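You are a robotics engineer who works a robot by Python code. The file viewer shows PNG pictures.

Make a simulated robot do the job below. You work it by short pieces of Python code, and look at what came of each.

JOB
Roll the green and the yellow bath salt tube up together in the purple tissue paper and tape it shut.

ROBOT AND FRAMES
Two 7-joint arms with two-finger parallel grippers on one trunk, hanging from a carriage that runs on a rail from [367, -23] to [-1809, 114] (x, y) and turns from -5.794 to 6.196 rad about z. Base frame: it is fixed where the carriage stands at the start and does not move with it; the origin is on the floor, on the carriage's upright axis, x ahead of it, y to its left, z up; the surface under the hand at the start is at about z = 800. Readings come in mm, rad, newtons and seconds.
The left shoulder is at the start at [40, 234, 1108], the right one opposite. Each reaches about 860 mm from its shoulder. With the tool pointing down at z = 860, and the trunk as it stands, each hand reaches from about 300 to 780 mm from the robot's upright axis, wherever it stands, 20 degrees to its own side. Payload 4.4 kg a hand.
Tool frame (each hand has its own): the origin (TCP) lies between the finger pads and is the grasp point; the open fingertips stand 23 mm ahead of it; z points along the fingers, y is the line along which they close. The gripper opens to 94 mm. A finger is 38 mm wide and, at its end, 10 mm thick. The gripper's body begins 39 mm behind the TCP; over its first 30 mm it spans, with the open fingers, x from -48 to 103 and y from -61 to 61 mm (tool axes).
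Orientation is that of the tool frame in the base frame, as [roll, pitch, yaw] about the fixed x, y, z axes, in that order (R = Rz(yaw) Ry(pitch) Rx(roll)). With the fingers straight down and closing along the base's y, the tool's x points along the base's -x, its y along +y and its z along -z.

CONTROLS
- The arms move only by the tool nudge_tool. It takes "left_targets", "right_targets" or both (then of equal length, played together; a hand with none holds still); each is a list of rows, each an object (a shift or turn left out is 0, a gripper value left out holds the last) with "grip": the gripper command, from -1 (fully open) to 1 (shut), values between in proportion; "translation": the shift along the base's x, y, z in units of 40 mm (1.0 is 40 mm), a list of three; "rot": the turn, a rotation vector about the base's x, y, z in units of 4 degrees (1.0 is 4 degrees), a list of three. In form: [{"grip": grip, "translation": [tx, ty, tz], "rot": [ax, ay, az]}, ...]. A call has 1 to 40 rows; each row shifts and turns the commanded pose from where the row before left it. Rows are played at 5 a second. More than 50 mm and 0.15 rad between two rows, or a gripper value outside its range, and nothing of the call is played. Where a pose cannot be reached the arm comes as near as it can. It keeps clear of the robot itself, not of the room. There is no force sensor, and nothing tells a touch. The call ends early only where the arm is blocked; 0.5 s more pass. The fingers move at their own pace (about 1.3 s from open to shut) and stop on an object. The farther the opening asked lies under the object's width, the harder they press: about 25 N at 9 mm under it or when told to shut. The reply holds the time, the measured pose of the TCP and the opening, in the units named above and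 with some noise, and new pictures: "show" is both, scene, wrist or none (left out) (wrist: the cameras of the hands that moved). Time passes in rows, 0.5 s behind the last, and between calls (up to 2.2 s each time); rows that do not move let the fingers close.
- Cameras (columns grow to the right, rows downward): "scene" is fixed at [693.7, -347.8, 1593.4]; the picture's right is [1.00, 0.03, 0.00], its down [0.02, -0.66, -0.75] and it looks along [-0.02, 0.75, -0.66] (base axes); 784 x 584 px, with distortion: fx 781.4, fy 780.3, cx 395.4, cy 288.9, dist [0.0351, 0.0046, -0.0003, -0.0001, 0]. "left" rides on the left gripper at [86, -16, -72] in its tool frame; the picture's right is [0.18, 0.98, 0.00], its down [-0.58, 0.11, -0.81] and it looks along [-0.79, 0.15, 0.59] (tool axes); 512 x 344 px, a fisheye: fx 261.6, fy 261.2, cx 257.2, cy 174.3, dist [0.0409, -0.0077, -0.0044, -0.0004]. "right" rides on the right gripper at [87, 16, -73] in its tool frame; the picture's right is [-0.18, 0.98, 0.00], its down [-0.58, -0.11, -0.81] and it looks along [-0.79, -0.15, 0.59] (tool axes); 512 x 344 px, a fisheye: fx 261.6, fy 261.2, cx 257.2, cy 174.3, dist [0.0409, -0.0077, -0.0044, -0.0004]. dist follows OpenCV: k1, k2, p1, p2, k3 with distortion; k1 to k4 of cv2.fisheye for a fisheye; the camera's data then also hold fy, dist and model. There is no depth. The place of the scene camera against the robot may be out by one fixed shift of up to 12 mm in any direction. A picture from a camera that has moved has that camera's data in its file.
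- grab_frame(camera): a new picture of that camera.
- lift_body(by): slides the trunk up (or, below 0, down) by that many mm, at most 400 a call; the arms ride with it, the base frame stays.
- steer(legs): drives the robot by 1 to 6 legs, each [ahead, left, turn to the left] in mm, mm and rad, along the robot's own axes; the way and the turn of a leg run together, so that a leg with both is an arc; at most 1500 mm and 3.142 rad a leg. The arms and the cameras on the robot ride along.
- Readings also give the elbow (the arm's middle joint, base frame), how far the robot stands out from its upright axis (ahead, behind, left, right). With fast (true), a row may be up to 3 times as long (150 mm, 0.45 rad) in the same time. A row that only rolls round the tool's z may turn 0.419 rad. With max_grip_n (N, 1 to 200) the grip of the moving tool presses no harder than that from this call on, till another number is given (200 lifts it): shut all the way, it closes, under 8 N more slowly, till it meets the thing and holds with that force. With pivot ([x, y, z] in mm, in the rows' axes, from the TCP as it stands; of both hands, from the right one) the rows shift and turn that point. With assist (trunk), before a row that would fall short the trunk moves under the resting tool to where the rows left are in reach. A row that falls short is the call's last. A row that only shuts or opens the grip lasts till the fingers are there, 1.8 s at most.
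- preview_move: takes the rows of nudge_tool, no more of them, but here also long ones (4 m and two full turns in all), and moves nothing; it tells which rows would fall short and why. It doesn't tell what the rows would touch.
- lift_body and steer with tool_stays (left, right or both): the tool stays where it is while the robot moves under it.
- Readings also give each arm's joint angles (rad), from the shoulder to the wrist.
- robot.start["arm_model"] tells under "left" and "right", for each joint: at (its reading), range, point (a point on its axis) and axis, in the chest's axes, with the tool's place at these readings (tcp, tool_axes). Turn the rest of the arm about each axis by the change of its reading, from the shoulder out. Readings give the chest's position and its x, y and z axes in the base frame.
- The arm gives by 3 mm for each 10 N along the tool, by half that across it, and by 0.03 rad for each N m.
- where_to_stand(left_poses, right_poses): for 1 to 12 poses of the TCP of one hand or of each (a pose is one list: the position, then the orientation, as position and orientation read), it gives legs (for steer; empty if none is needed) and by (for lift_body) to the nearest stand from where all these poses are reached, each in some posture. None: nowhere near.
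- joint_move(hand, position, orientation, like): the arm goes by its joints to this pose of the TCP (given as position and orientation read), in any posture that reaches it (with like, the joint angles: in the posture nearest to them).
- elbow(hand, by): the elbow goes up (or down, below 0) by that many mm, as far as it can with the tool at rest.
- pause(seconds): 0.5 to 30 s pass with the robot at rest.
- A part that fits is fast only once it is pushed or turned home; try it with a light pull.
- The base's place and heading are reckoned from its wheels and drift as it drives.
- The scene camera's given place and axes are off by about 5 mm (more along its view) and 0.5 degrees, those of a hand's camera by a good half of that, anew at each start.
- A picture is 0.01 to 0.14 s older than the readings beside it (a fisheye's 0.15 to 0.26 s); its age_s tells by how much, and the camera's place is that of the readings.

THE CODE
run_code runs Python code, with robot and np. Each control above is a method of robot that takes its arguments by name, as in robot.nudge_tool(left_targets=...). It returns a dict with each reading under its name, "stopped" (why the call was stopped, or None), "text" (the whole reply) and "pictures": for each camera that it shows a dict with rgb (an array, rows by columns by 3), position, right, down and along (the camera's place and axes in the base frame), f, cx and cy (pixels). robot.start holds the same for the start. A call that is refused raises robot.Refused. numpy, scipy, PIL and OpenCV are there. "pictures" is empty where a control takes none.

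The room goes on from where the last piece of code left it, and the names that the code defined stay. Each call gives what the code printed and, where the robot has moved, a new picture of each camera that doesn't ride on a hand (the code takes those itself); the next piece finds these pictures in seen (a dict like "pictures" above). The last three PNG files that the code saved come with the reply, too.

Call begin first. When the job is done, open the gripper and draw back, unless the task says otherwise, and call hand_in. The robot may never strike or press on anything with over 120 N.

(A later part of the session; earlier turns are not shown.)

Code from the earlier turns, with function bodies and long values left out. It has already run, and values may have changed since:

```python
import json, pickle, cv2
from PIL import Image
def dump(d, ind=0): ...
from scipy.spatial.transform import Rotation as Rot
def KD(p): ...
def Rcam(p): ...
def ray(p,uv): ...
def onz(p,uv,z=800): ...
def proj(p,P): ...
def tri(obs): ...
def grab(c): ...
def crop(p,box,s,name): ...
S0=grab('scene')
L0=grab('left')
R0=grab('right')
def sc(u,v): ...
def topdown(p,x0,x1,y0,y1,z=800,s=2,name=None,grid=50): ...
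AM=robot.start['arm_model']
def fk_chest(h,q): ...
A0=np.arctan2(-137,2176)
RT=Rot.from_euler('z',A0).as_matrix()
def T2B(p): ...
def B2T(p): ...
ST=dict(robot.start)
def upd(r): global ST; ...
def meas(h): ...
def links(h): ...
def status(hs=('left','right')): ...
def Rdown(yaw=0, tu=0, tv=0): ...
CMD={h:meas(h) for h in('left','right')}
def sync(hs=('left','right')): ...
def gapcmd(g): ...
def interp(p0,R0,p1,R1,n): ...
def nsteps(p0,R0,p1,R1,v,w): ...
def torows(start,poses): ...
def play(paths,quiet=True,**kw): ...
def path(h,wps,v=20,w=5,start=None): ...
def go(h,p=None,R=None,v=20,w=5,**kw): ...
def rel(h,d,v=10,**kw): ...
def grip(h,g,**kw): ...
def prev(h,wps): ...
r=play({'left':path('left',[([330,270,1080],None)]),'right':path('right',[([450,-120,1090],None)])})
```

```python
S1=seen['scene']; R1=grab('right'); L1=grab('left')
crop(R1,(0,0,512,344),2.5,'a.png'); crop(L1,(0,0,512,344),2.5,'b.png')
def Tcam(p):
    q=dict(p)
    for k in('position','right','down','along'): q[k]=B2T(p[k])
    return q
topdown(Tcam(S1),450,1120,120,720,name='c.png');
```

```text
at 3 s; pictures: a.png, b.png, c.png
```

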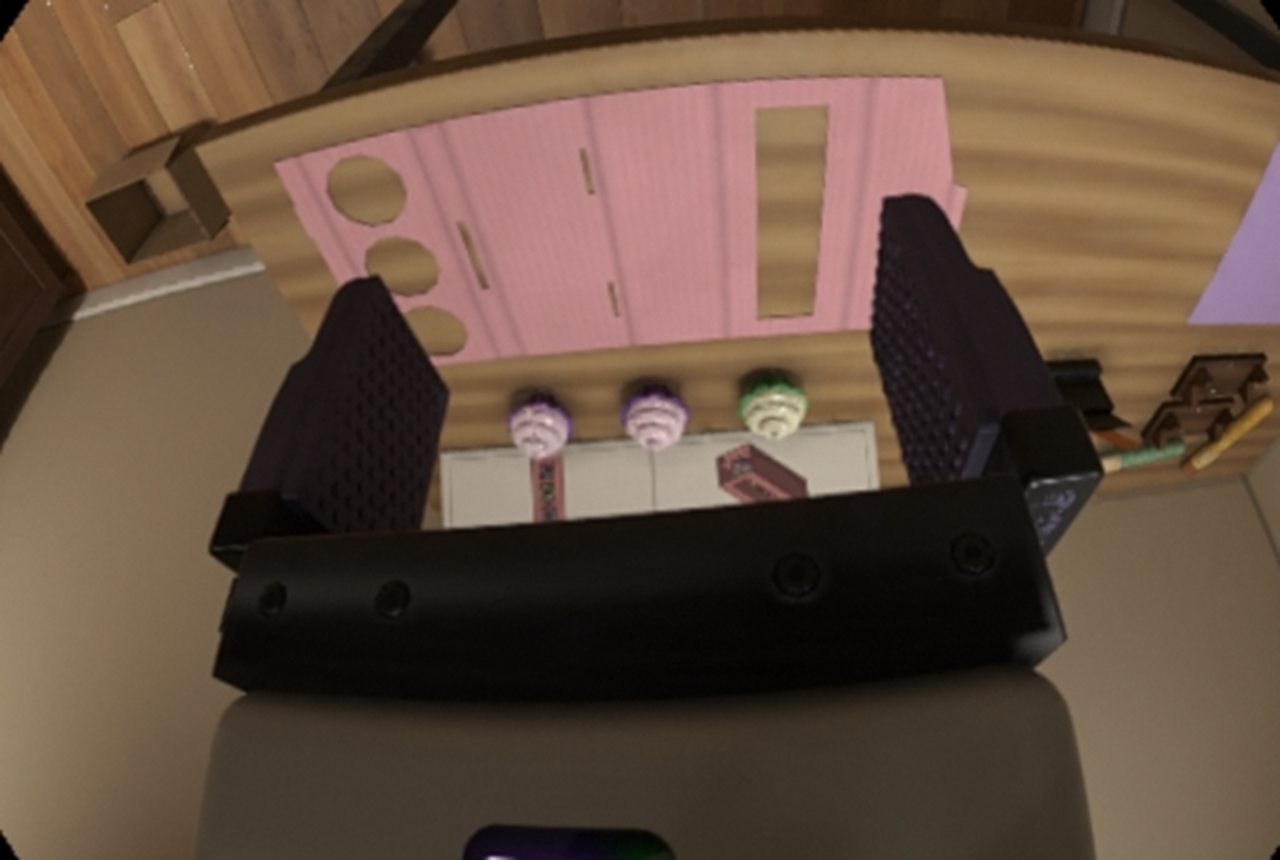

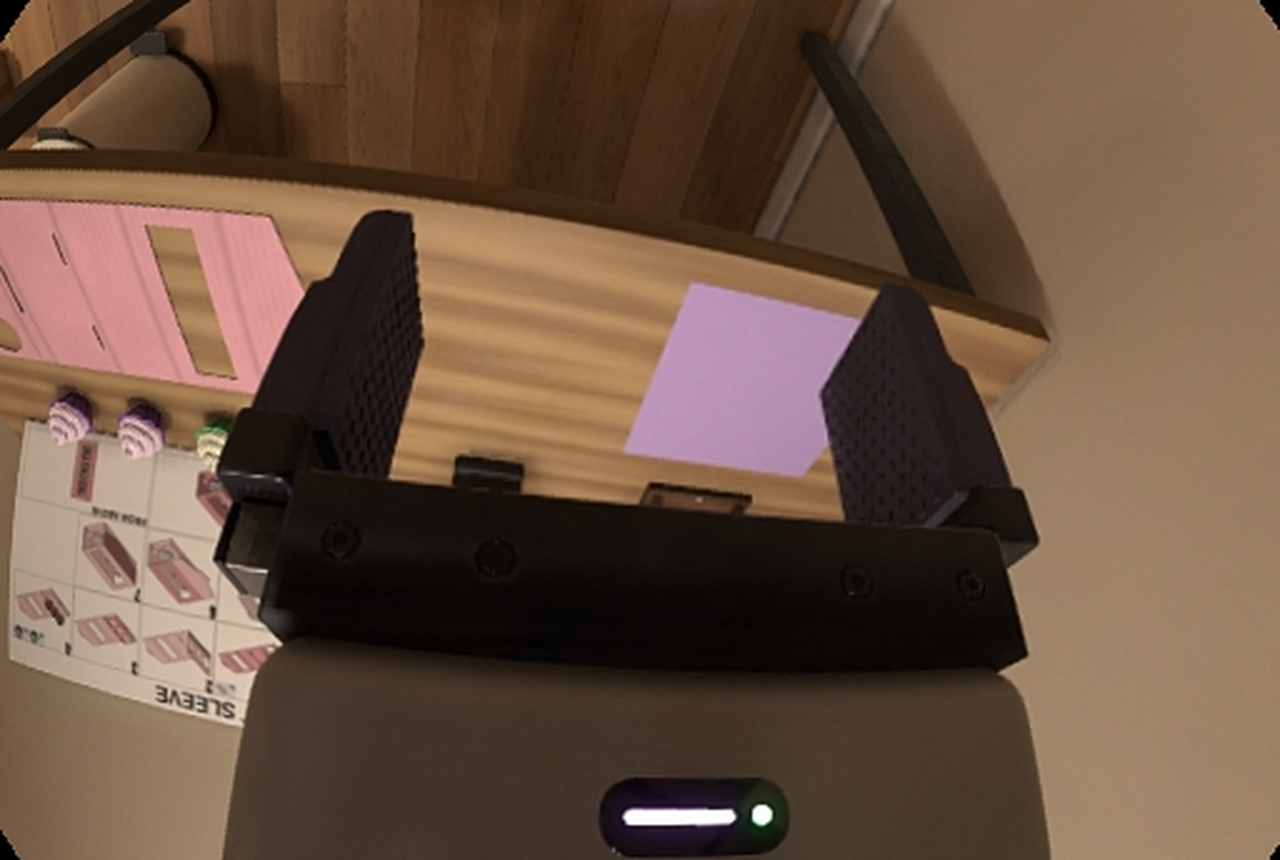

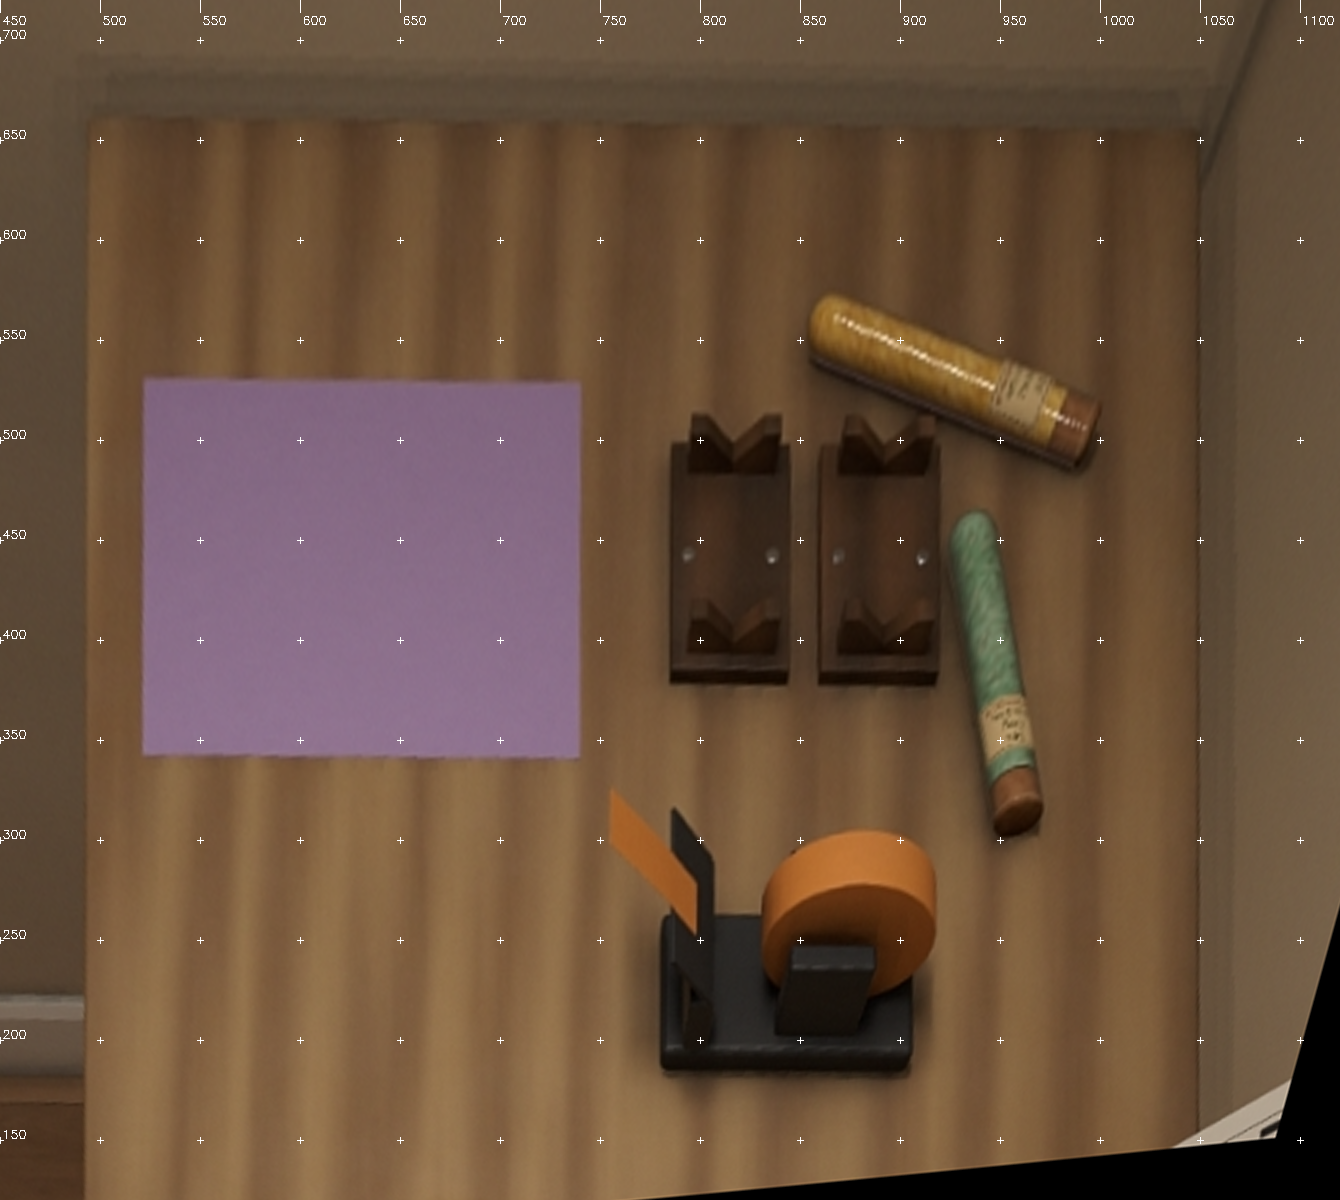

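```python
tS1,tR1,tL1,tL0,tR0=map(Tcam,(S1,R1,L1,L0,R0))
print('sign bottom', onz(tR1,(872/2.5,422/2.5)),onz(tR1,(440/2.5,450/2.5)),onz(tR0,(527/2,271/2)))
# top corner, near GIFT: ray from L0, intersect plane v = sign's left side
vs=onz(tR1,(872/2.5,422/2.5))[1]
d=ray(tL0,(165/2,588/2))[0]; o=tL0['position']; print('top corner',o+d*(vs-o[1])/d[1])
print('cupcakes',[onz(tR1,(u/2.5,v/2.5),820) for u,v in[(773,400),(655,412),(540,422)]])
print('sleeve',onz(tR1,(942/2.5,78/2.5)),onz(tR1,(965/2.5,186/2.5)))
print('edge',onz(tR1,(900/2.5,42/2.5)),onz(tR1,(200/2.5,150/2.5)),onz(tL1,(1050/2.5,341/2.5)),onz(tL1,(600/2.5,238/2.5)))
print('paper',[onz(tL1,(u/2.5,v/2.5)) for u,v in[(692,283),(625,451),(805,476)]])
from scipy.optimize import least_squares
def chestT(u,hd,z):
    return np.array([u,0,z]),Rot.from_euler('z',hd,degrees=True).as_matrix()
def ik(h,p,R,ch,q0,wq=0.02):
    c,C=ch; pc=C.T@(np.array(p,float)-c); Rc=C.T@R
    lo,hi=np.array(AM[h]['range']).T
    def f(q):
        pp,RR,_,_=fk_chest(h,q)
        return np.r_[(pp-pc)/100,Rot.from_matrix(RR@Rc.T).as_rotvec(),wq*(q-q0)]
    s=least_squares(f,np.clip(q0,lo+.051,hi-.051),bounds=(lo+.05,hi-.05))
    pp,RR,pts,_=fk_chest(h,s.x)
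    return s.x,np.linalg.norm(pp-pc),np.degrees(Rot.from_matrix(RR@Rc.T).magnitude()),pts@C.T+c
for u,hd,z in[(300,60,1108),(360,75,1108),(360,60,1108),(360,90,1108),(200,60,1108)]:
    ch=chestT(u,hd,z); print('stand',u,hd,z)
    for h,p,R in[('right',[925,540,822],Rdown(-20)),('right',[945,390,822],Rdown(100)),('right',[600,440,822],Rdown(90)),('left',[550,440,822],Rdown(90)),('left',[500,440,800],Rdown(90,0,-90)),('left',[600,440,830],Rdown(90,0,-45))]:
        q,e,er,pts=ik(h,p,R,ch,np.array(ST[h+'_joint angles']),0.005)
        print('  ',h,p,np.round(q,2).tolist(),round(e,1),round(er,1),pts[3])
```

```text
sign bottom [862.5  49.2 800. ] [ 856.2 -373.1  800. ] [861.3  46.4 800. ]
top corner [1021.    49.2 1056.5]
cupcakes [array([793.3, -51.5, 820. ]), array([ 797.5, -151.3,  820. ]), array([ 798.9, -252. ,  820. ])]
sleeve [523.6  50.  800. ] [602.5  79.6 800. ]
edge [501.   21.2 800. ] [ 496.7 -423.7  800. ] [492.4 667.6 800. ] [503.3 285.6 800. ]
paper [array([525.8, 355.9, 800. ]), array([737.7, 357.2, 800. ]), array([736.1, 544. , 800. ])]
stand 300 60 1108
   right [925, 540, 822] [1.39, 0.13, -1.54, 0.18, -1.63, 1.18, -1.69] 14.6 12.5 [ 723.7  228.1 1041. ]
   right [945, 390, 822] [1.72, 0.65, -2.27, 1.28, -1.57, 0.94, -2.95] 8.8 20.2 [ 859.    83.7 1134.2]
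   right [600, 440, 822] [1.4, 0.35, -1.68, 1.56, -1.73, 1.4, -2.43] 0.0 0.0 [ 786.2  178.  1044.1]
   left [550, 440, 822] [-1.1, 2.52, 0.73, 2.12, 1.4, -0.29, 2.04] 136.1 36.4 [  87.8  506.2 1229.9]
   left [500, 440, 800] [-1.1, 2.52, 0.48, 2.17, 2.07, 0.35, 1.14] 115.6 32.8 [  82.6  507.6 1224.2]
   left [600, 440, 830] [-1.1, 2.52, 0.7, 2.11, 2.81, 0.1, 0.55] 164.2 10.1 [  87.2  506.4 1229.1]
stand 360 75 1108
   right [925, 540, 822] [1.39, 0.66, -1.6, 0.86, -1.59, 1.37, -1.28] 0.0 0.0 [ 875.3  223.5 1049.6]
   right [945, 390, 822] [1.81, 1.05, -2.29, 1.59, -1.57, 1.05, -2.95] 3.5 8.5 [ 952.2   96.4 1138.1]
   right [600, 440, 822] [1.38, 0.58, -1.68, 1.83, -1.78, 1.41, -2.13] 0.0 0.0 [ 854.7  243.3 1042.4]
   left [550, 440, 822] [-1.1, 2.52, 0.79, 2.2, 1.31, -0.26, 1.94] 180.4 41.2 [  25.1  433.8 1231.4]
   left [500, 440, 800] [-1.1, 2.52, 0.58, 2.21, 1.95, 0.24, 1.18] 155.3 32.0 [  20.9  434.1 1226.3]
   left [600, 440, 830] [-1.1, 2.52, 0.77, 2.2, 2.81, 0.07, 0.42] 212.2 10.7 [  24.7  433.9 1230.8]
stand 360 60 1108
   right [925, 540, 822] [1.4, 0.06, -1.62, 0.18, -1.55, 1.31, -1.62] 5.2 4.7 [ 761.2  241.7 1041.9]
   right [945, 390, 822] [1.67, 0.67, -2.13, 1.38, -1.57, 1.06, -2.95] 5.6 13.1 [ 920.6   81.8 1123.2]
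   right [600, 440, 822] [1.4, 0.25, -1.69, 1.58, -1.74, 1.41, -2.3] 0.0 0.0 [ 818.   203.  1041.2]
   left [550, 440, 822] [-1.1, 2.52, 0.68, 2.14, 1.42, -0.36, 2.01] 94.7 30.5 [ 147.   506.5 1228.8]
   left [500, 440, 800] [-1.1, 2.52, 0.36, 2.2, 1.94, 0.46, 1.2] 81.0 31.8 [ 139.6  508.  1221.9]
   left [600, 440, 830] [-1.1, 2.52, 0.63, 2.13, 2.81, 0.11, 0.52] 118.2 7.8 [ 146.   506.8 1227.6]
stand 360 90 1108
   right [925, 540, 822] [1.36, 1.13, -1.62, 1.21, -1.57, 1.31, -1.14] 0.0 0.0 [ 919.7  223.6 1066.7]
   right [945, 390, 822] [2.13, 1.51, -2.52, 1.75, -1.71, 1.19, -2.95] 3.1 7.4 [ 967.2   88.  1107.9]
   right [600, 440, 822] [1.35, 0.94, -1.67, 2.05, -1.82, 1.39, -2.0] 0.0 0.0 [ 877.5  280.5 1051. ]
   left [550, 440, 822] [-1.1, 2.52, 0.88, 2.28, 1.21, -0.21, 1.88] 268.9 48.2 [ -74.2  332.4 1233.7]
   left [500, 440, 800] [-1.1, 2.52, 0.72, 2.27, 1.95, 0.15, 1.14] 239.7 31.2 [ -77.   332.2 1229.7]
   left [600, 440, 830] [-1.1, 2.52, 0.89, 2.29, 0.57, -0.08, 2.58] 304.3 13.7 [ -74.   332.4 1234.1]
stand 200 60 1108
   right [925, 540, 822] [1.36, 0.23, -1.4, 0.18, -1.78, 0.92, -1.78] 37.0 27.0 [ 654.6  204.6 1036. ]
   right [945, 390, 822] [1.74, 0.6, -2.49, 1.08, -1.57, 0.7, -2.95] 15.0 32.3 [ 752.4   96.3 1135.9]
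   right [600, 440, 822] [1.41, 0.47, -1.67, 1.45, -1.7, 1.38, -2.67] 0.0 0.0 [ 718.4  142.1 1048.4]
   left [550, 440, 822] [-1.1, 2.52, 0.8, 2.09, 1.34, -0.23, 2.12] 211.9 44.1 [ -11.   505.7 1231.7]
   left [500, 440, 800] [-1.1, 2.52, 0.63, 2.13, 2.27, 0.23, 1.01] 185.1 31.9 [ -14.1  506.8 1227.5]
   left [600, 440, 830] [-1.1, 2.52, 0.78, 2.08, 2.81, 0.08, 0.58] 245.2 13.6 [ -11.4  505.8 1231.1]
at 3 s; pictures: none, as the robot has not moved
```

```python
r=upd(robot.lift_body(by=50)); 
r=upd(robot.steer(legs=[[0,0,np.radians(72)+A0-0.003]])); print(r['text'])
hd=ST['robot x, y, heading'][2]-A0
r=upd(robot.steer(legs=[[340*np.cos(hd),-340*np.sin(hd),0]])); print(r['text'])
sync(); status()
R2=grab('right'); L2=grab('left')
crop(R2,(0,0,512,344),2.5,'a.png'); crop(L2,(0,0,512,344),2.5,'b.png');
```

```text
t: 7.6
left_position: [-101.1, 414.3, 1130.4]
left_orientation: [-3.141, -0.001, -1.951]
left_finger_gap: 94.0
left_joint angles: [-0.377, 2.311, 0.616, 2.337, 2.162, -1.197, 1.021]
left_elbow: [-404.7, 336.2, 1396.3]
right_position: [300.1, 356.5, 1139.7]
right_orientation: [3.141, 0.001, -1.954]
right_finger_gap: 93.8
right_joint angles: [1.78, 0.689, -1.4, 1.988, -1.299, 1.778, -1.799]
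right_elbow: [541.9, 148.3, 1227.9]
trunk travel left (down, up): [-374.0, 396.0]
robot x, y, heading: [0.8, -0.4, 1.188]
stands out: [491.0, 94.0, 579.0, 520.0]
chest position: [0.5, 0.1, 1156.8]
chest axes: [[0.372, 0.9282, 0.0], [-0.9282, 0.372, -0.0001], [-0.0001, 0.0, 1.0]]
t: 10.3
left_position: [233.7, 393.0, 1129.9]
left_orientation: [-3.141, -0.001, -1.951]
left_finger_gap: 94.0
left_joint angles: [-0.377, 2.311, 0.616, 2.337, 2.162, -1.197, 1.021]
left_elbow: [-67.4, 313.8, 1393.4]
right_position: [636.1, 334.6, 1139.2]
right_orientation: [3.141, 0.001, -1.954]
right_finger_gap: 93.8
right_joint angles: [1.78, 0.689, -1.4, 1.988, -1.299, 1.778, -1.799]
right_elbow: [881.1, 128.5, 1224.6]
trunk travel left (down, up): [-374.0, 396.0]
robot x, y, heading: [333.9, -21.1, 1.189]
stands out: [490.0, 94.0, 579.0, 519.0]
chest position: [334.7, -20.8, 1157.0]
chest axes: [[0.3721, 0.9282, -0.0002], [-0.9282, 0.3721, 0.0002], [0.0002, 0.0001, 1.0]]
left T [ 208.5  406.9 1129.9] z [0.0, -0.001, -1.0] x [-0.312, -0.95, 0.001] gap 94.0 elbow [ -87.   308.9 1393.4] q [-0.38, 2.31, 0.62, 2.34, 2.16, -1.2, 1.02]
right T [ 613.8  373.9 1139.2] z [-0.0, 0.001, -1.0] x [-0.315, -0.949, -0.001] gap 93.8 elbow [ 871.3  183.6 1224.6] q [1.78, 0.69, -1.4, 1.99, -1.3, 1.78, -1.8]
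t 10.3 base [333.9, -21.1, 1.189] chest [334.7, -20.8, 1157.0] stopped None
at 10 s; pictures: scene, a.png, b.png
```

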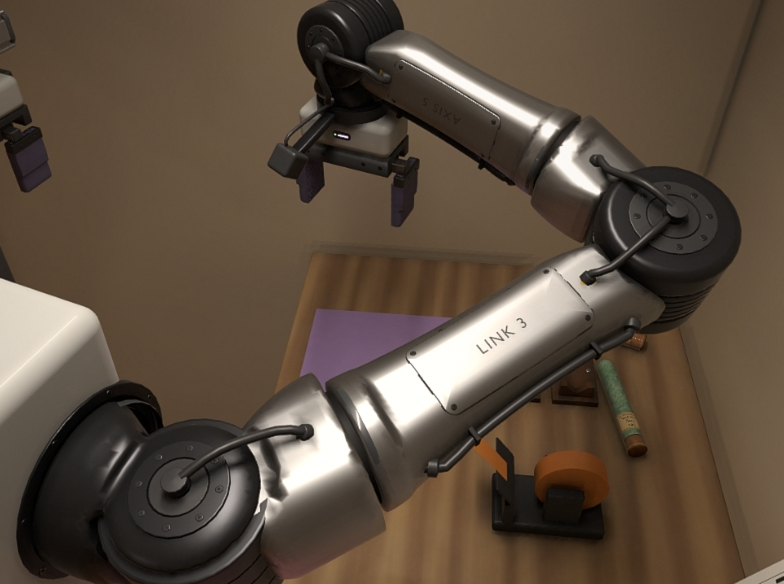

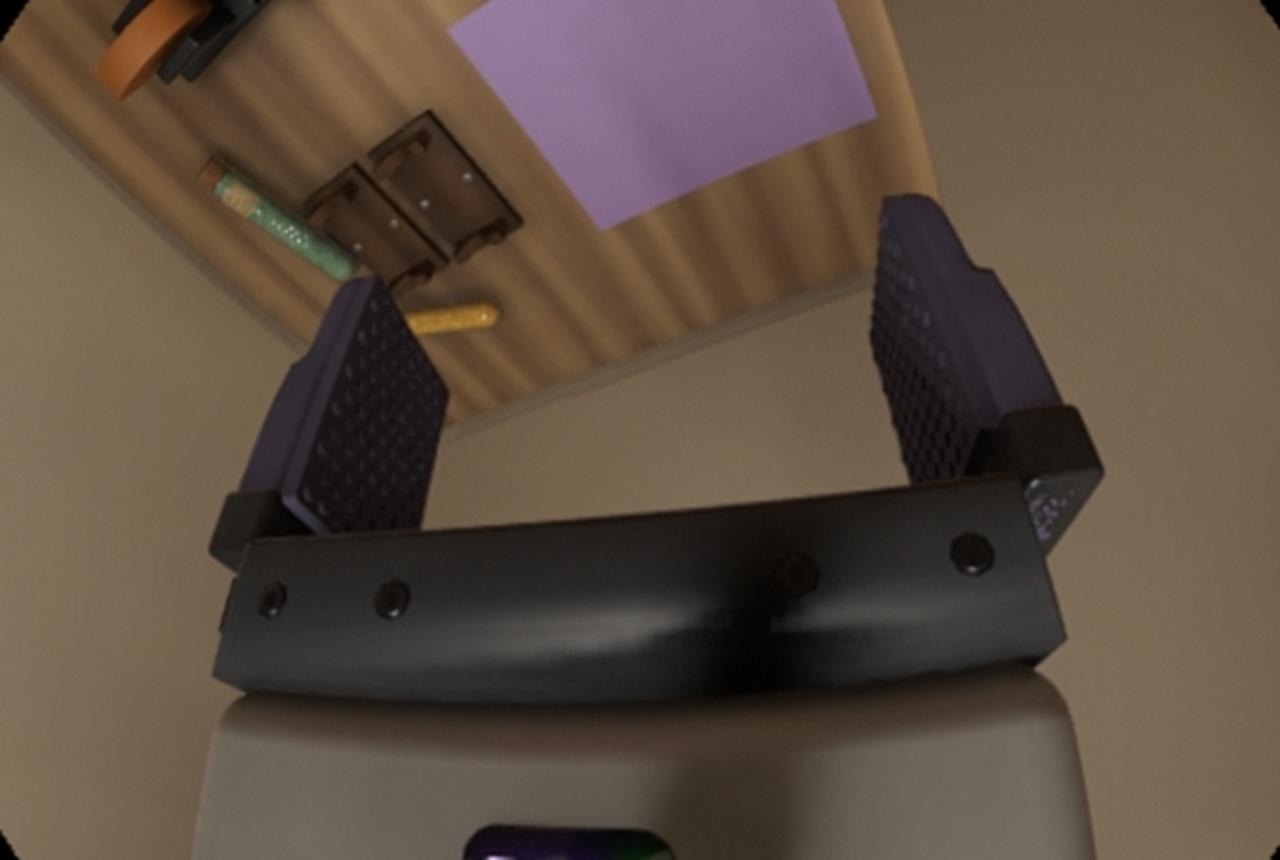

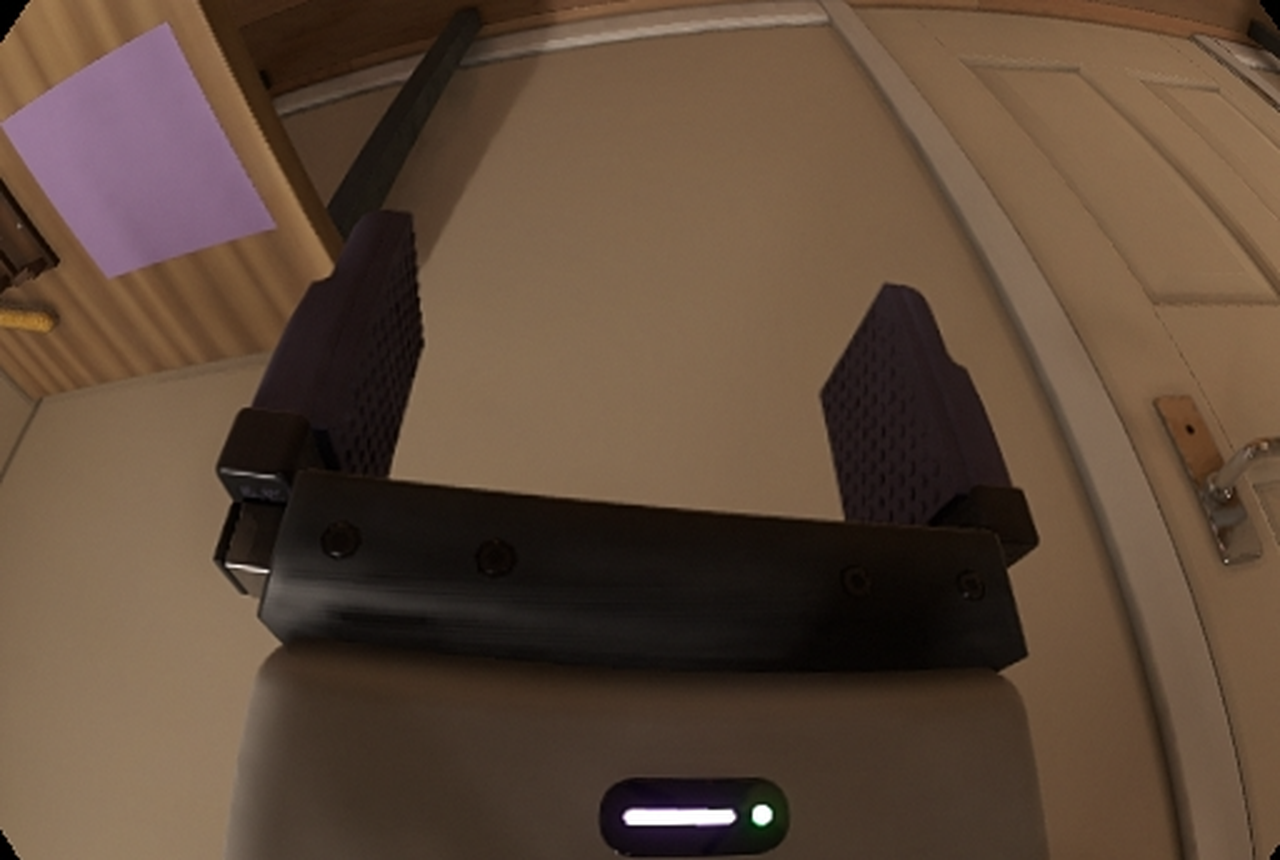

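```python
r=upd(robot.elbow(hand='left',by=-220)); print(r['text'][:200]); sync(['left']); status()
def cam(h):
    p=Tcam(grab(h))
    if h!='scene': p['tool']=meas(h); p['hand']=h
    return p
VIEWS=[]
def look(h,name=None,s=2.5,box=(0,0,512,344)):
    p=cam(h); VIEWS.append(p)
    if name: crop(p,box,s,name)
    return p
look('right'); look('left')
print(prev('right',[([630,330,1000],Rdown(90))]))
go('right',[630,330,1000],Rdown(90)); look('right','a.png'); status()
```

```text
t: 12.1
left_position: [234.1, 393.1, 1130.0]
left_orientation: [-3.141, -0.001, -1.949]
left_finger_gap: 94.0
left_joint angles: [-1.148, 2.066, 1.569, 2.335, 1.974, -1.696, 1.286]
left_elbow: [-89.7
left T [ 208.9  407.  1130. ] z [0.0, -0.001, -1.0] x [-0.31, -0.951, 0.001] gap 94.0 elbow [-114.1  385.5 1240.1] q [-1.15, 2.07, 1.57, 2.34, 1.97, -1.7, 1.29]
right T [ 614.6  374.2 1140.2] z [-0.0, 0.001, -1.0] x [-0.315, -0.949, -0.001] gap 93.8 elbow [ 869.3  183.5 1224. ] q [1.78, 0.69, -1.4, 1.99, -1.3, 1.78, -1.8]
t 12.1 base [334.2, -21.1, 1.189] chest [336.6, -19.9, 1156.4] stopped None
every row is in reach
left T [ 208.1  406.6 1131.2] z [0.0, -0.001, -1.0] x [-0.312, -0.95, 0.001] gap 94.0 elbow [-114.7  389.5 1239.2] q [-1.16, 2.06, 1.58, 2.34, 1.97, -1.7, 1.29]
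right T [ 631.9  331.4 1000.9] z [0.002, -0.0, -1.0] x [-0.0, -1.0, 0.0] gap 93.8 elbow [ 900.3  145.2 1146.2] q [1.52, 0.83, -1.5, 2.22, -1.58, 1.62, -2.08]
t 14.3 base [334.2, -21.1, 1.189] chest [334.5, -20.3, 1158.1] stopped None
at 14 s; pictures: scene, a.png
```

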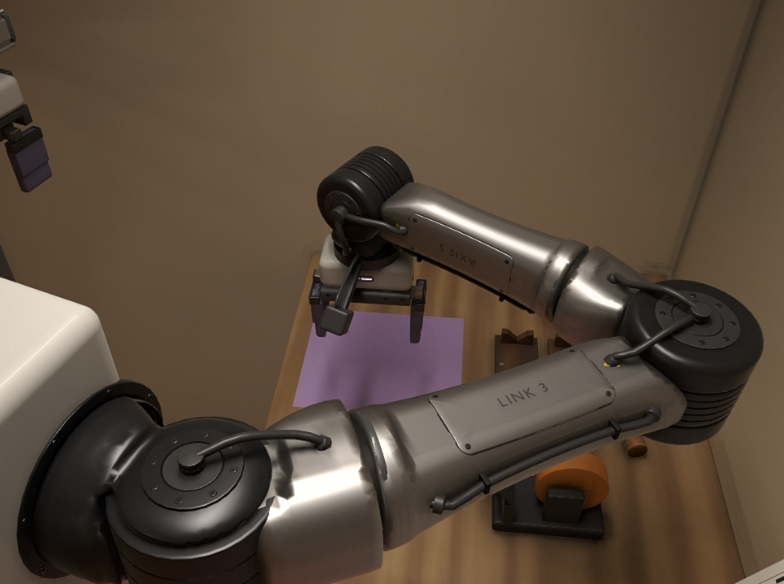

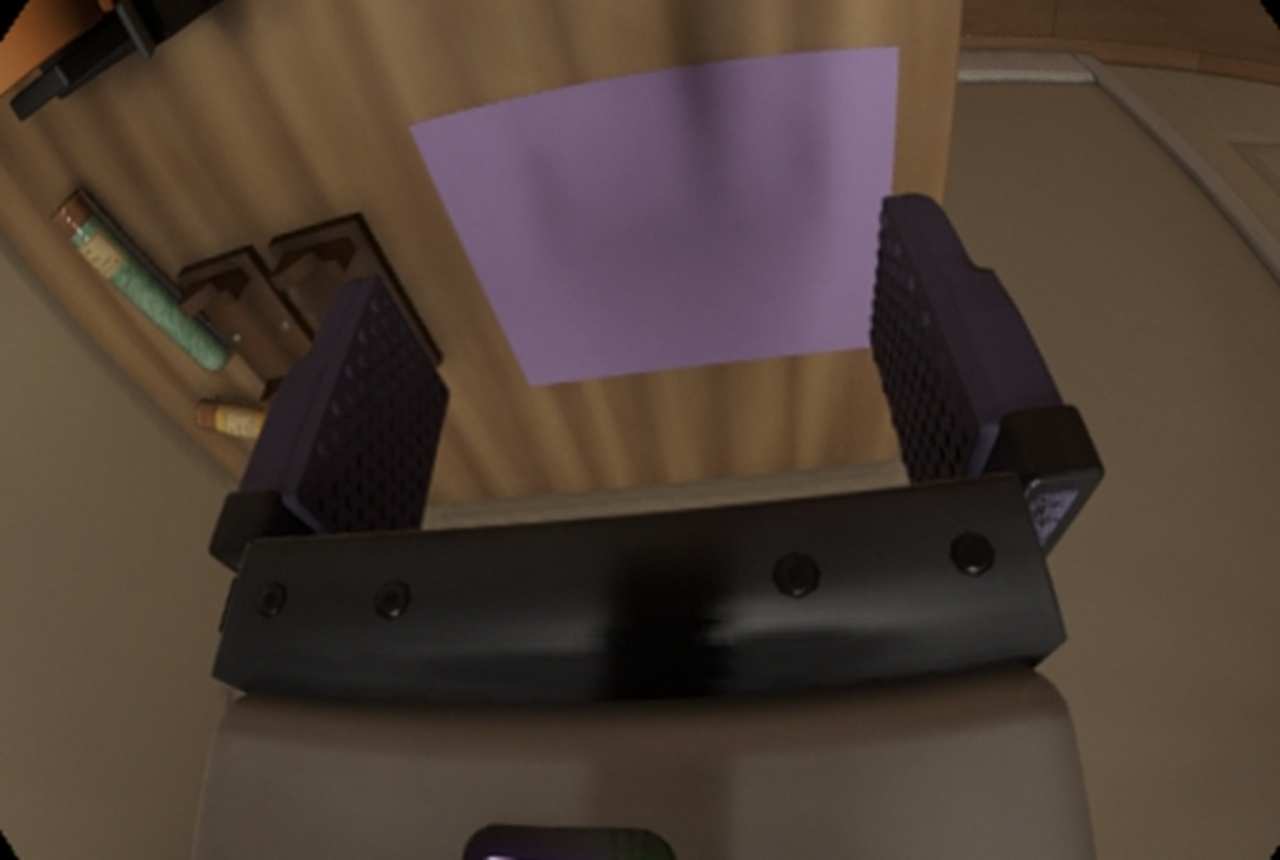

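```python
def chest():
    return B2T(ST['chest position']), RT.T@np.array(ST['chest axes']).T
def fkT(h,q):
    c,C=chest(); p,R,pts,_=fk_chest(h,q); return C@p+c,C@R,pts@C.T+c
q=np.array(ST['left_joint angles']); print(q)
q1=q.copy(); q1[1]=np.pi/2
p1,R1_,pts=fkT('left',q1); print(p1,np.round(R1_,2).tolist(),pts)
for s in(1,-1):
    q2=q1.copy(); q2[0]+=2.8; q2[2]+=s*2.8
    print(s,fkT('left',q2)[0])
# natural postures for the left hand over the paper
for seed in([1.5,.7,1.5,2.0,1.5,1.6,1.8],[1.5,.7,-1.5,2.0,1.5,1.6,1.8],[1.5,.7,-1.5,2.0,-1.5,-1.6,0],[1.5,.7,-1.5,2.0,1.5,-1.6,0],[1.5,.7,-1.5,2.0,-1.5,1.6,-1.8]):
    for p,R in[([550,440,830],Rdown(90)),([550,440,830],Rdown(0)),([500,440,800],Rdown(90,0,-90))]:
        q,e,er,pts=ik('left',p,R,chest(),np.array(seed),0.005)
        print(seed,np.round(q,2).tolist(),round(e,1),round(er,1),pts[3])
```

```text
[-1.2  2.1  1.6  2.3  2.  -1.7  1.3]
[  75.8  412.7 1115.3] [[0.13, -0.97, 0.19], [-0.99, -0.14, -0.02], [0.04, -0.19, -0.98]] [[ 194.3   89.3 1158.1]
 [ 125.1  112.1 1158.1]
 [  18.3  147.3 1158.1]
 [-221.7  256.5 1170.8]
 [-146.8  325.  1209.8]
 [  44.7  415.5 1274.3]
 [  55.2  414.5 1220.3]]
1 [ 48.4 329.5 954.4]
-1 [  75.8  412.7 1115.3]
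[1.5, 0.7, 1.5, 2.0, 1.5, 1.6, 1.8] [1.21, -0.35, 2.52, 0.08, 1.14, 1.81, 2.95] 66.8 66.8 [ 333.3  386.7 1007.8]
[1.5, 0.7, 1.5, 2.0, 1.5, 1.6, 1.8] [1.22, -0.35, 2.52, 0.08, 1.1, 1.86, 2.18] 64.6 51.4 [ 333.7  388.1 1011.2]
[1.5, 0.7, 1.5, 2.0, 1.5, 1.6, 1.8] [1.15, -0.35, 2.52, 0.75, 2.22, 1.96, 2.08] 67.9 30.4 [330.2 377.4 988.3]
[1.5, 0.7, -1.5, 2.0, 1.5, 1.6, 1.8] [1.77, -0.13, -2.37, 1.47, 1.95, -0.8, 1.68] 0.0 0.0 [ 306.   437.5 1209.7]
[1.5, 0.7, -1.5, 2.0, 1.5, 1.6, 1.8] [0.4, -0.35, -0.55, 1.56, 2.81, 1.96, 2.38] 7.1 15.0 [312.4 219.4 850.4]
[1.5, 0.7, -1.5, 2.0, 1.5, 1.6, 1.8] [1.23, 0.43, -2.2, 1.62, 1.43, 0.74, 1.33] 0.0 0.0 [  99.8  462.  1023.1]
[1.5, 0.7, -1.5, 2.0, -1.5, -1.6, 0] [0.73, -0.06, -0.9, 1.47, 0.56, -1.96, 1.32] 0.0 0.0 [252.1 347.4 893.9]
[1.5, 0.7, -1.5, 2.0, -1.5, -1.6, 0] [0.73, -0.06, -0.9, 1.47, 0.56, -1.96, -0.25] 0.0 0.0 [252.1 347.4 893.9]
[1.5, 0.7, -1.5, 2.0, -1.5, -1.6, 0] [1.15, 0.47, -2.08, 1.62, -1.81, -0.65, -1.78] 0.0 0.0 [  82.5  452.2 1003.7]
[1.5, 0.7, -1.5, 2.0, 1.5, -1.6, 0] [1.15, 0.11, -1.49, 1.47, 1.15, -1.56, 1.66] 0.0 0.0 [ 223.4  442.  1007. ]
[1.5, 0.7, -1.5, 2.0, 1.5, -1.6, 0] [1.27, 0.11, -1.65, 1.47, 1.28, -1.44, 0.14] 0.0 0.0 [ 227.6  455.4 1044.3]
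[1.5, 0.7, -1.5, 2.0, 1.5, -1.6, 0] [0.31, 0.37, -0.8, 1.62, 2.03, -0.5, 0.02] 0.0 0.0 [ 58.4 272.3 824.6]
[1.5, 0.7, -1.5, 2.0, -1.5, 1.6, -1.8] [1.28, 0.11, -1.66, 1.47, -1.85, 1.42, -1.43] 0.0 0.0 [ 228.2  456.6 1048.5]
[1.5, 0.7, -1.5, 2.0, -1.5, 1.6, -1.8] [1.52, 0.05, -1.99, 1.47, -1.59, 1.15, -2.95] 0.1 0.1 [ 252.2  464.4 1125.4]
[1.5, 0.7, -1.5, 2.0, -1.5, 1.6, -1.8] [0.94, 0.54, -1.76, 1.62, -2.15, -0.44, -1.61] 0.0 0.0 [ 50.7 419.4 954.8]
at 14 s; pictures: none, as the robot has not moved
```

```python
def jmove(h,p,R,like=None):
    kw={} if like is None else {'like':[float(x) for x in like]}
    r=upd(robot.joint_move(hand=h,position=T2B(p).tolist(),orientation=Rot.from_matrix(RT@R).as_euler('xyz').tolist(),**kw))
    CMD[h]=(np.array(p,float),R)
    if r['stopped']: print(r['text']); sync([h])
    return r
q1[0]=-1.1; q1[2]=1.53
p1,R1_,_=fkT('left',q1)
jmove('left',p1,R1_,q1); status(['left'])
q2=q1.copy(); q2[0]+=2.7; q2[2]-=2.7; q2[1]-=0.15
p2,R2_,_=fkT('left',q2); print(p2)
jmove('left',p2,R2_,q2); status(['left'])
```

```text
left T [  76.9  414.6 1119.7] z [0.198, -0.006, -0.98] x [0.134, -0.99, 0.033] gap 94.0 elbow [-223.7  257.  1174.5] q [-1.01, 1.57, 1.43, 2.34, 1.96, -1.69, 1.28]
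t 16.0 base [334.2, -21.1, 1.189] chest [335.8, -21.5, 1159.9] stopped None
[ 122.8  416.2 1121.3]
left T [ 124.1  416.5 1121. ] z [0.188, -0.035, -0.982] x [-0.017, -0.999, 0.032] gap 94.0 elbow [-188.4  309.5 1170.3] q [-1.18, 1.74, 1.66, 2.31, 2.04, -1.7, 1.29]
t 22.1 base [334.2, -21.1, 1.189] chest [335.6, -19.7, 1133.2] stopped None
at 22 s; pictures: scene
```

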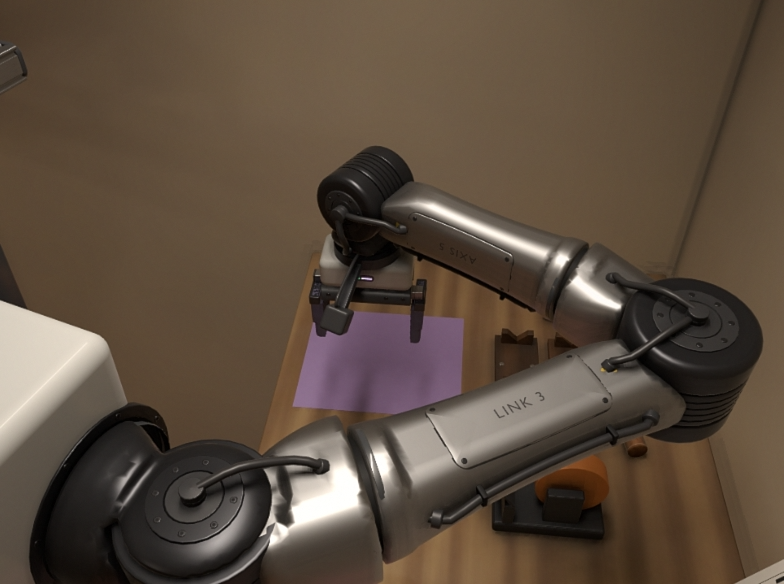

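```python
p=[300,400,1080];R=Rdown(80)
q,e,er,pts=ik('left',p,R,chest(),np.array([1.6,.6,-1.5,2.0,1.5,-1.6,1.5]),0.005); print(np.round(q,2).tolist(),e,er,pts)
qa=np.array(ST['left_joint angles'])
for t in np.linspace(0,1,9):
    pp,RR,pts=fkT('left',qa+(q-qa)*t); print(pp,pts[3],pts[5])
r=jmove('left',p,R,q); print(r['text']); status()
```

```text
[1.74, 0.79, -1.4, 2.28, 1.86, -1.71, 1.66] 0.000538155083913511 0.00026939626386686947 [[ 195.4   89.9 1133.2]
 [ 126.2  112.8 1133.2]
 [  74.9  211.9 1146.6]
 [ -17.5  455.9 1187.1]
 [  88.7  457.9 1210.6]
 [ 300.   399.9 1242. ]
 [ 300.   400.  1187. ]]
[ 123.5  417.  1120.1] [-193.1  307.5 1171.3] [  93.3  422.7 1279.1]
[  85.5  418.4 1112.3] [-214.9  268.5 1159.6] [  52.4  420.6 1270.9]
[  65.9  417.8 1093.4] [-225.1  246.2 1122.9] [  20.5  421.6 1248.9]
[  74.6  420.  1070.2] [-219.   250.2 1075.8] [  13.4  429.7 1219.9]
[ 112.1  424.8 1053.8] [-195.2  282.  1036.5] [  39.1  444.1 1197.1]
[ 168.8  426.2 1051.2] [-156.6  334.1 1022. ] [  94.8  455.9 1192.2]
[ 229.   418.9 1059.9] [-109.   391.8 1043. ] [ 167.9  453.3 1205.9]
[ 276.7  406.1 1071. ] [ -60.1  437.6 1100.7] [ 241.5  431.6 1227. ]
[ 300.  400. 1080.] [ -17.5  455.9 1187.1] [ 300.   399.9 1242. ]
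t: 28.7
left_position: [325.0, 379.2, 1079.8]
left_orientation: [-3.141, 0.002, -1.807]
left_finger_gap: 94.0
left_joint angles: [-0.939, 2.389, 1.197, 2.278, 1.97, -1.351, 1.539]
left_elbow: [5.5, 416.1, 1301.5]
right_position: [651.6, 291.2, 1000.8]
right_orientation: [-3.138, 0.002, -1.634]
right_finger_gap: 93.8
right_joint angles: [1.618, 0.831, -1.543, 2.213, -1.511, 1.602, -2.075]
right_elbow: [904.8, 90.0, 1150.8]
trunk travel left (down, up): [-351.0, 419.0]
robot x, y, heading: [334.2, -21.1, 1.189]
stands out: [457.0, 94.0, 545.0, 557.0]
chest position: [335.4, -21.3, 1136.7]
chest axes: [[0.3721, 0.9282, 0.0001], [-0.9282, 0.3721, -0.0001], [-0.0001, 0.0, 1.0]]
left T [ 300.5  398.9 1079.8] z [0.001, 0.002, -1.0] x [-0.172, -0.985, -0.002] gap 94.0 elbow [ -20.7  415.6 1301.5] q [-0.94, 2.39, 1.2, 2.28, 1.97, -1.35, 1.54]
right T [ 632.   331.6 1000.8] z [0.004, 0.002, -1.0] x [-0.0, -1.0, -0.002] gap 93.8 elbow [ 897.4  146.7 1150.8] q [1.62, 0.83, -1.54, 2.21, -1.51, 1.6, -2.08]
t 28.7 base [334.2, -21.1, 1.189] chest [335.4, -21.3, 1136.7] stopped None
at 29 s; pictures: scene
```

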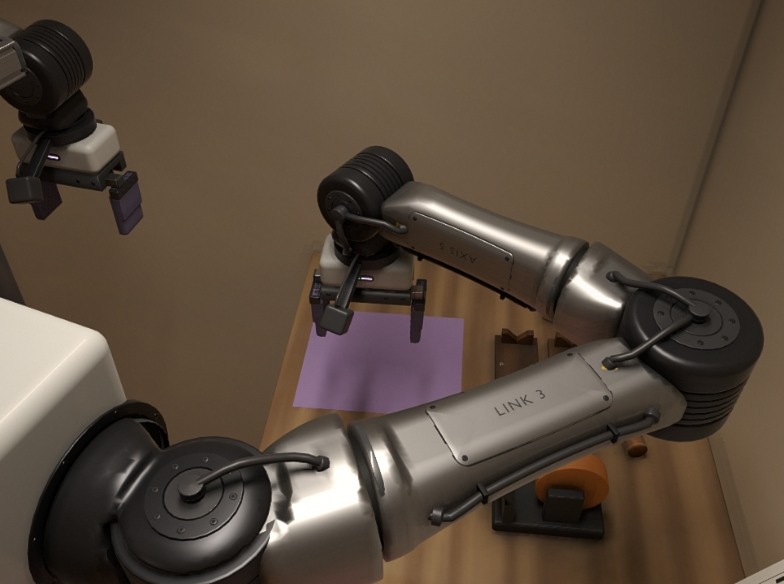

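```python
go('right',[780,400,1000],Rdown(70)); look('right','a.png')
p=[470,400,1040];R=Rdown(80)
print(prev('left',[(p,R)]))
q,e,er,pts=ik('left',p,R,chest(),np.array([1.6,.3,-1.5,2.0,1.5,-1.6,1.5]),0.005); print(np.round(q,2).tolist(),e,er,pts[3])
qa=np.array(ST['left_joint angles'])
for t in np.linspace(0,1,9):
    pp,RR,pts=fkT('left',qa+(q-qa)*t); print(pp,pts[3],pts[5])
try:
    r=jmove('left',p,R,q); print(r['text'][:100])
except robot.Refused as e: print('refused',e)
status()
```

```text
left hand would fall short: row 1, 2 (row 1: joint 1, 2 at its end (1 is at the shoulder); short by 16.0 mm and 0.0 rad; another posture of the arm reaches the last pose; with assist the robot looks for a place from which the rows are in reach)
[1.63, 0.32, -1.47, 1.93, 1.66, -1.66, 1.76] 0.00020424423065804382 0.0004209840155168257 [ 156.1  485.4 1168.7]
[ 299.7  400.  1079.5] [ -20.6  418.2 1305. ] [ 299.7  399.6 1241.5]
[ 190.5  462.8 1107.7] [-118.4  344.9 1309.1] [ 189.6  447.2 1269. ]
[  97.9  483.1 1103.9] [-189.6  282.6 1256.1] [  81.1  466.1 1264.2]
[  60.4  487.8 1064.2] [-219.8  257.5 1166.5] [  15.8  478.  1219.6]
[  95.1  495.2 1017.2] [-202.6  280.3 1074.7] [  22.7  500.6 1162. ]
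[188.2 499.2 995.3] [-142.   342.  1016.2] [ 102.9  526.3 1130.3]
[ 304.4  482.2 1005.5] [ -50.5  416.9 1014.2] [ 229.7  527.  1142.1]
[ 405.7  441.2 1027.6] [  54.5  473.2 1071. ] [ 363.2  481.1 1178.7]
[ 470.  400. 1040.] [ 156.1  485.4 1168.7] [ 470.   399.9 1202. ]
refused it found no way there; nothing moved
left T [ 300.3  399.1 1080.2] z [0.003, -0.0, -1.0] x [-0.172, -0.985, 0.0] gap 94.0 elbow [ -22.4  420.1 1301.1] q [-0.95, 2.39, 1.19, 2.29, 1.95, -1.34, 1.55]
right T [781.4 398.1 999.6] z [-0.002, -0.001, -1.0] x [-0.339, -0.941, 0.002] gap 93.8 elbow [ 921.5  104.9 1149.6] q [1.58, 0.96, -1.53, 1.81, -1.55, 1.61, -2.26]
t 31.7 base [334.2, -21.1, 1.189] chest [335.3, -20.9, 1144.4] stopped None
at 32 s; pictures: scene, a.png
```

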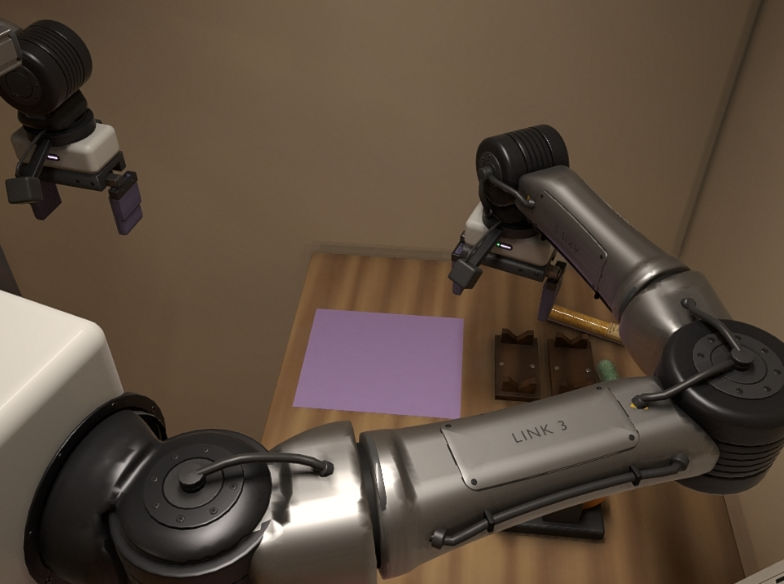

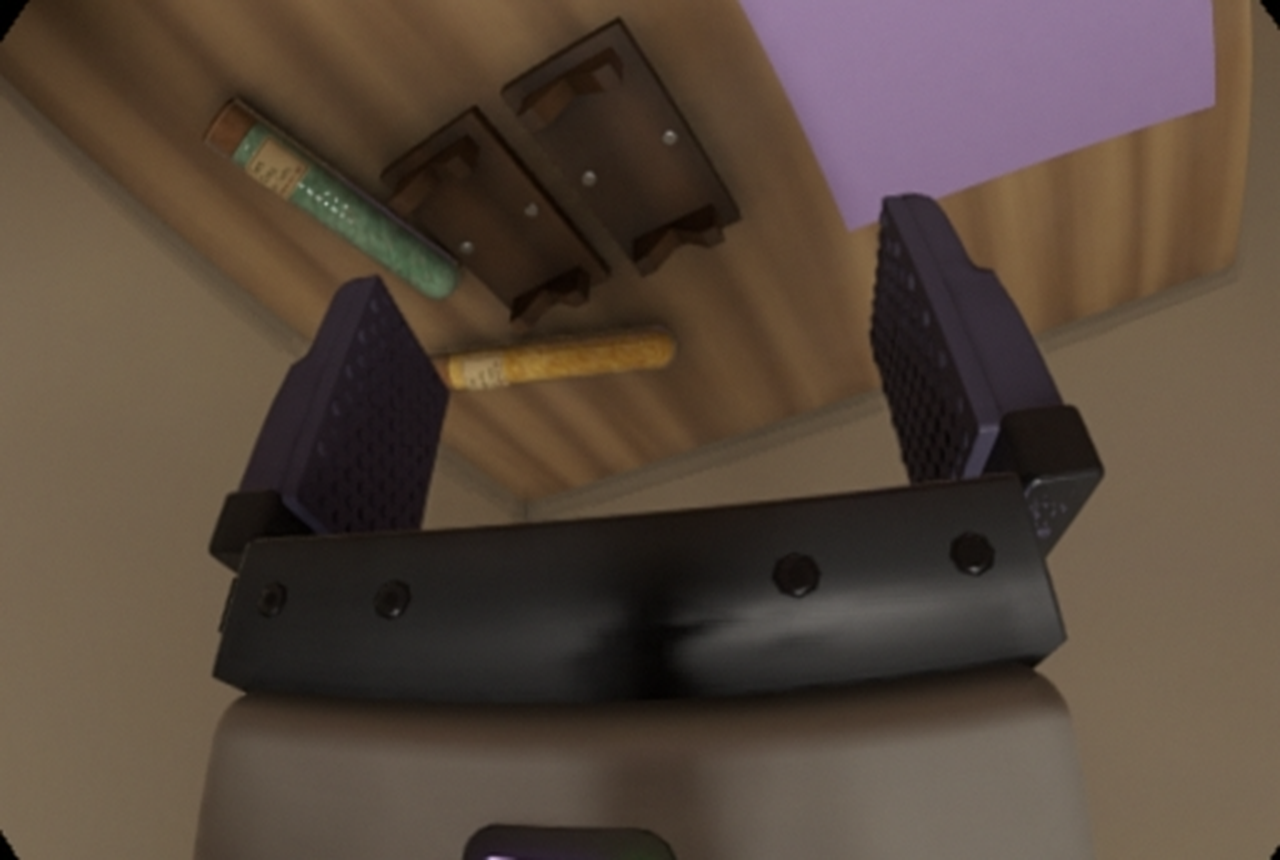

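```python
qs=np.array([-0.9,1.45,1.35,2.3,1.97,-1.7,1.29])
ps,Rs,_=fkT('left',qs); print(ps)
p=[460,380,1080];R=Rdown(80)
q,e,er,pts=ik('left',p,R,chest(),np.array([1.6,.3,-1.5,2.0,1.5,-1.6,1.5]),0.005)
for t in np.linspace(0,1,9):
    pp,RR,pts=fkT('left',qs+(q-qs)*t); print(pp,pts[3],pts[5])
jmove('left',ps,Rs,qs); status(['left'])
try:
    r=jmove('left',p,R,q); print(r['text'][:100])
except robot.Refused as e: print('refused',e)
status()
```

```text
[  45.7  415.3 1102.4]
[  45.7  415.3 1102.4] [-233.   222.1 1129.8] [  -0.3  413.  1257.7]
[  30.1  421.2 1073.4] [-231.9  203.5 1075.4] [ -36.4  421.4 1221.1]
[  49.2  433.2 1040.3] [-211.   214.3 1013.3] [ -39.9  441.1 1175.3]
[ 105.1  449.7 1018.6] [-169.8  254.9  962. ] [  -1.   472.  1139.1]
[ 188.5  460.6 1019.2] [-111.4  317.4  938. ] [  78.1  502.3 1130.2]
[ 282.2  453.9 1039.7] [-42.2 387.3 952.1] [ 182.9  513.  1153.3]
[ 367.   427.2 1065.1] [  29.8  447.4 1005.7] [ 293.2  490.2 1194.8]
[ 428.6  394.3 1079.2] [  96.9  482.6 1091.6] [ 389.7  437.9 1230.3]
[ 460.  380. 1080.] [ 153.   482.9 1196.2] [ 460.   379.9 1242. ]
left T [  47.2  415.6 1102.3] z [0.283, 0.014, -0.959] x [0.251, -0.966, 0.06] gap 94.0 elbow [-233.2  224.  1124.4] q [-0.78, 1.44, 1.24, 2.3, 1.96, -1.71, 1.29]
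t 34.4 base [334.2, -21.1, 1.189] chest [335.5, -20.2, 1146.4] stopped None
t: 40.5
left_position: [482.9, 349.4, 1079.6]
left_orientation: [-3.14, -0.001, -1.806]
left_finger_
left T [ 460.   379.1 1079.6] z [0.001, -0.001, -1.0] x [-0.171, -0.985, 0.001] gap 94.0 elbow [ 156.1  481.2 1194.9] q [1.7, 0.33, -1.42, 1.98, 1.76, -1.69, 1.82]
right T [782.6 398.9 998.4] z [-0.002, -0.001, -1.0] x [-0.338, -0.941, 0.002] gap 93.8 elbow [ 922.9  104.2 1153. ] q [1.6, 0.96, -1.56, 1.81, -1.54, 1.6, -2.26]
t 40.5 base [334.1, -21.1, 1.189] chest [335.7, -20.9, 1145.6] stopped None
at 40 s; pictures: scene
```

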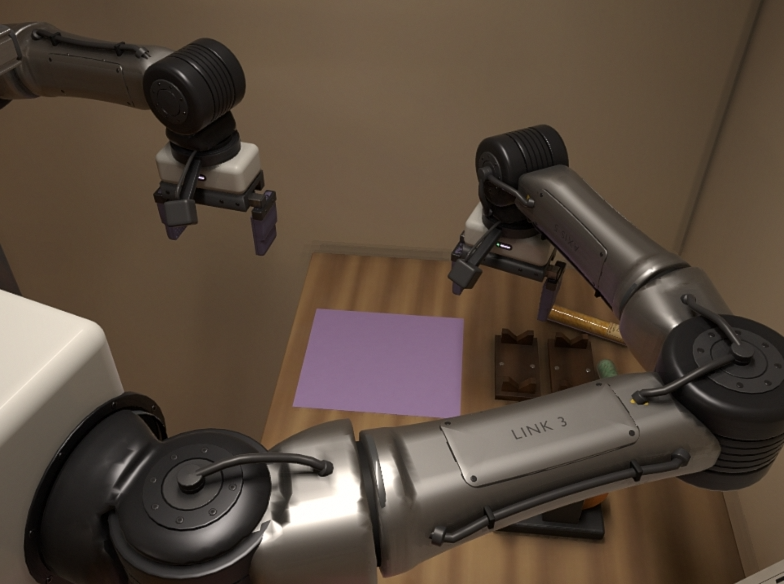

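```python
VIEWS=[]
look('left'); look('right')
for p,R in [([560,370,980],Rdown(90)),([560,420,920],Rdown(60)),([560,440,950],Rdown(20,0,-10)),([520,440,900],Rdown(10,0,5)),([560,380,930],Rdown(100,-15,-15))]:
    go('left',p,R,v=25,w=7); robot.pause(seconds=0.5); look('left')
go('left',[400,380,1000],Rdown(80),v=30,w=7)
for p,R in [([660,360,980],Rdown(90)),([660,400,920],Rdown(115)),([620,420,950],Rdown(40,0,10)),([580,440,900],Rdown(10,0,5)),([660,380,930],Rdown(90,-15,15))]:
    go('right',p,R,v=25,w=7); robot.pause(seconds=0.5); look('right')
status()
def sheet(ps,name,cols=3,s=1):
    ims=[cv2.resize(p['rgb'] if isinstance(p,dict) else p,None,fx=s,fy=s,interpolation=cv2.INTER_CUBIC) for p in ps]
    while len(ims)%cols: ims.append(np.zeros_like(ims[0]))
    Image.fromarray(np.vstack([np.hstack(ims[i:i+cols]) for i in range(0,len(ims),cols)])).save(name)
sheet(VIEWS,'a.png')
```

```text
left T [401.  380.8 998.5] z [0.006, 0.002, -1.0] x [-0.174, -0.985, -0.003] gap 94.0 elbow [  89.4  485.4 1172.9] q [1.6, 0.5, -1.61, 2.17, 1.57, -1.53, 1.82]
right T [661.2 381.  930.9] z [-0.258, -0.249, -0.934] x [0.002, -0.966, 0.257] gap 93.8 elbow [ 889.8  153.4 1108.3] q [1.38, 0.79, -1.54, 1.82, -1.36, 1.52, -2.42]
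t 65.4 base [334.2, -21.1, 1.189] chest [336.3, -21.4, 1161.7] stopped None
at 66 s; pictures: scene, a.png
```

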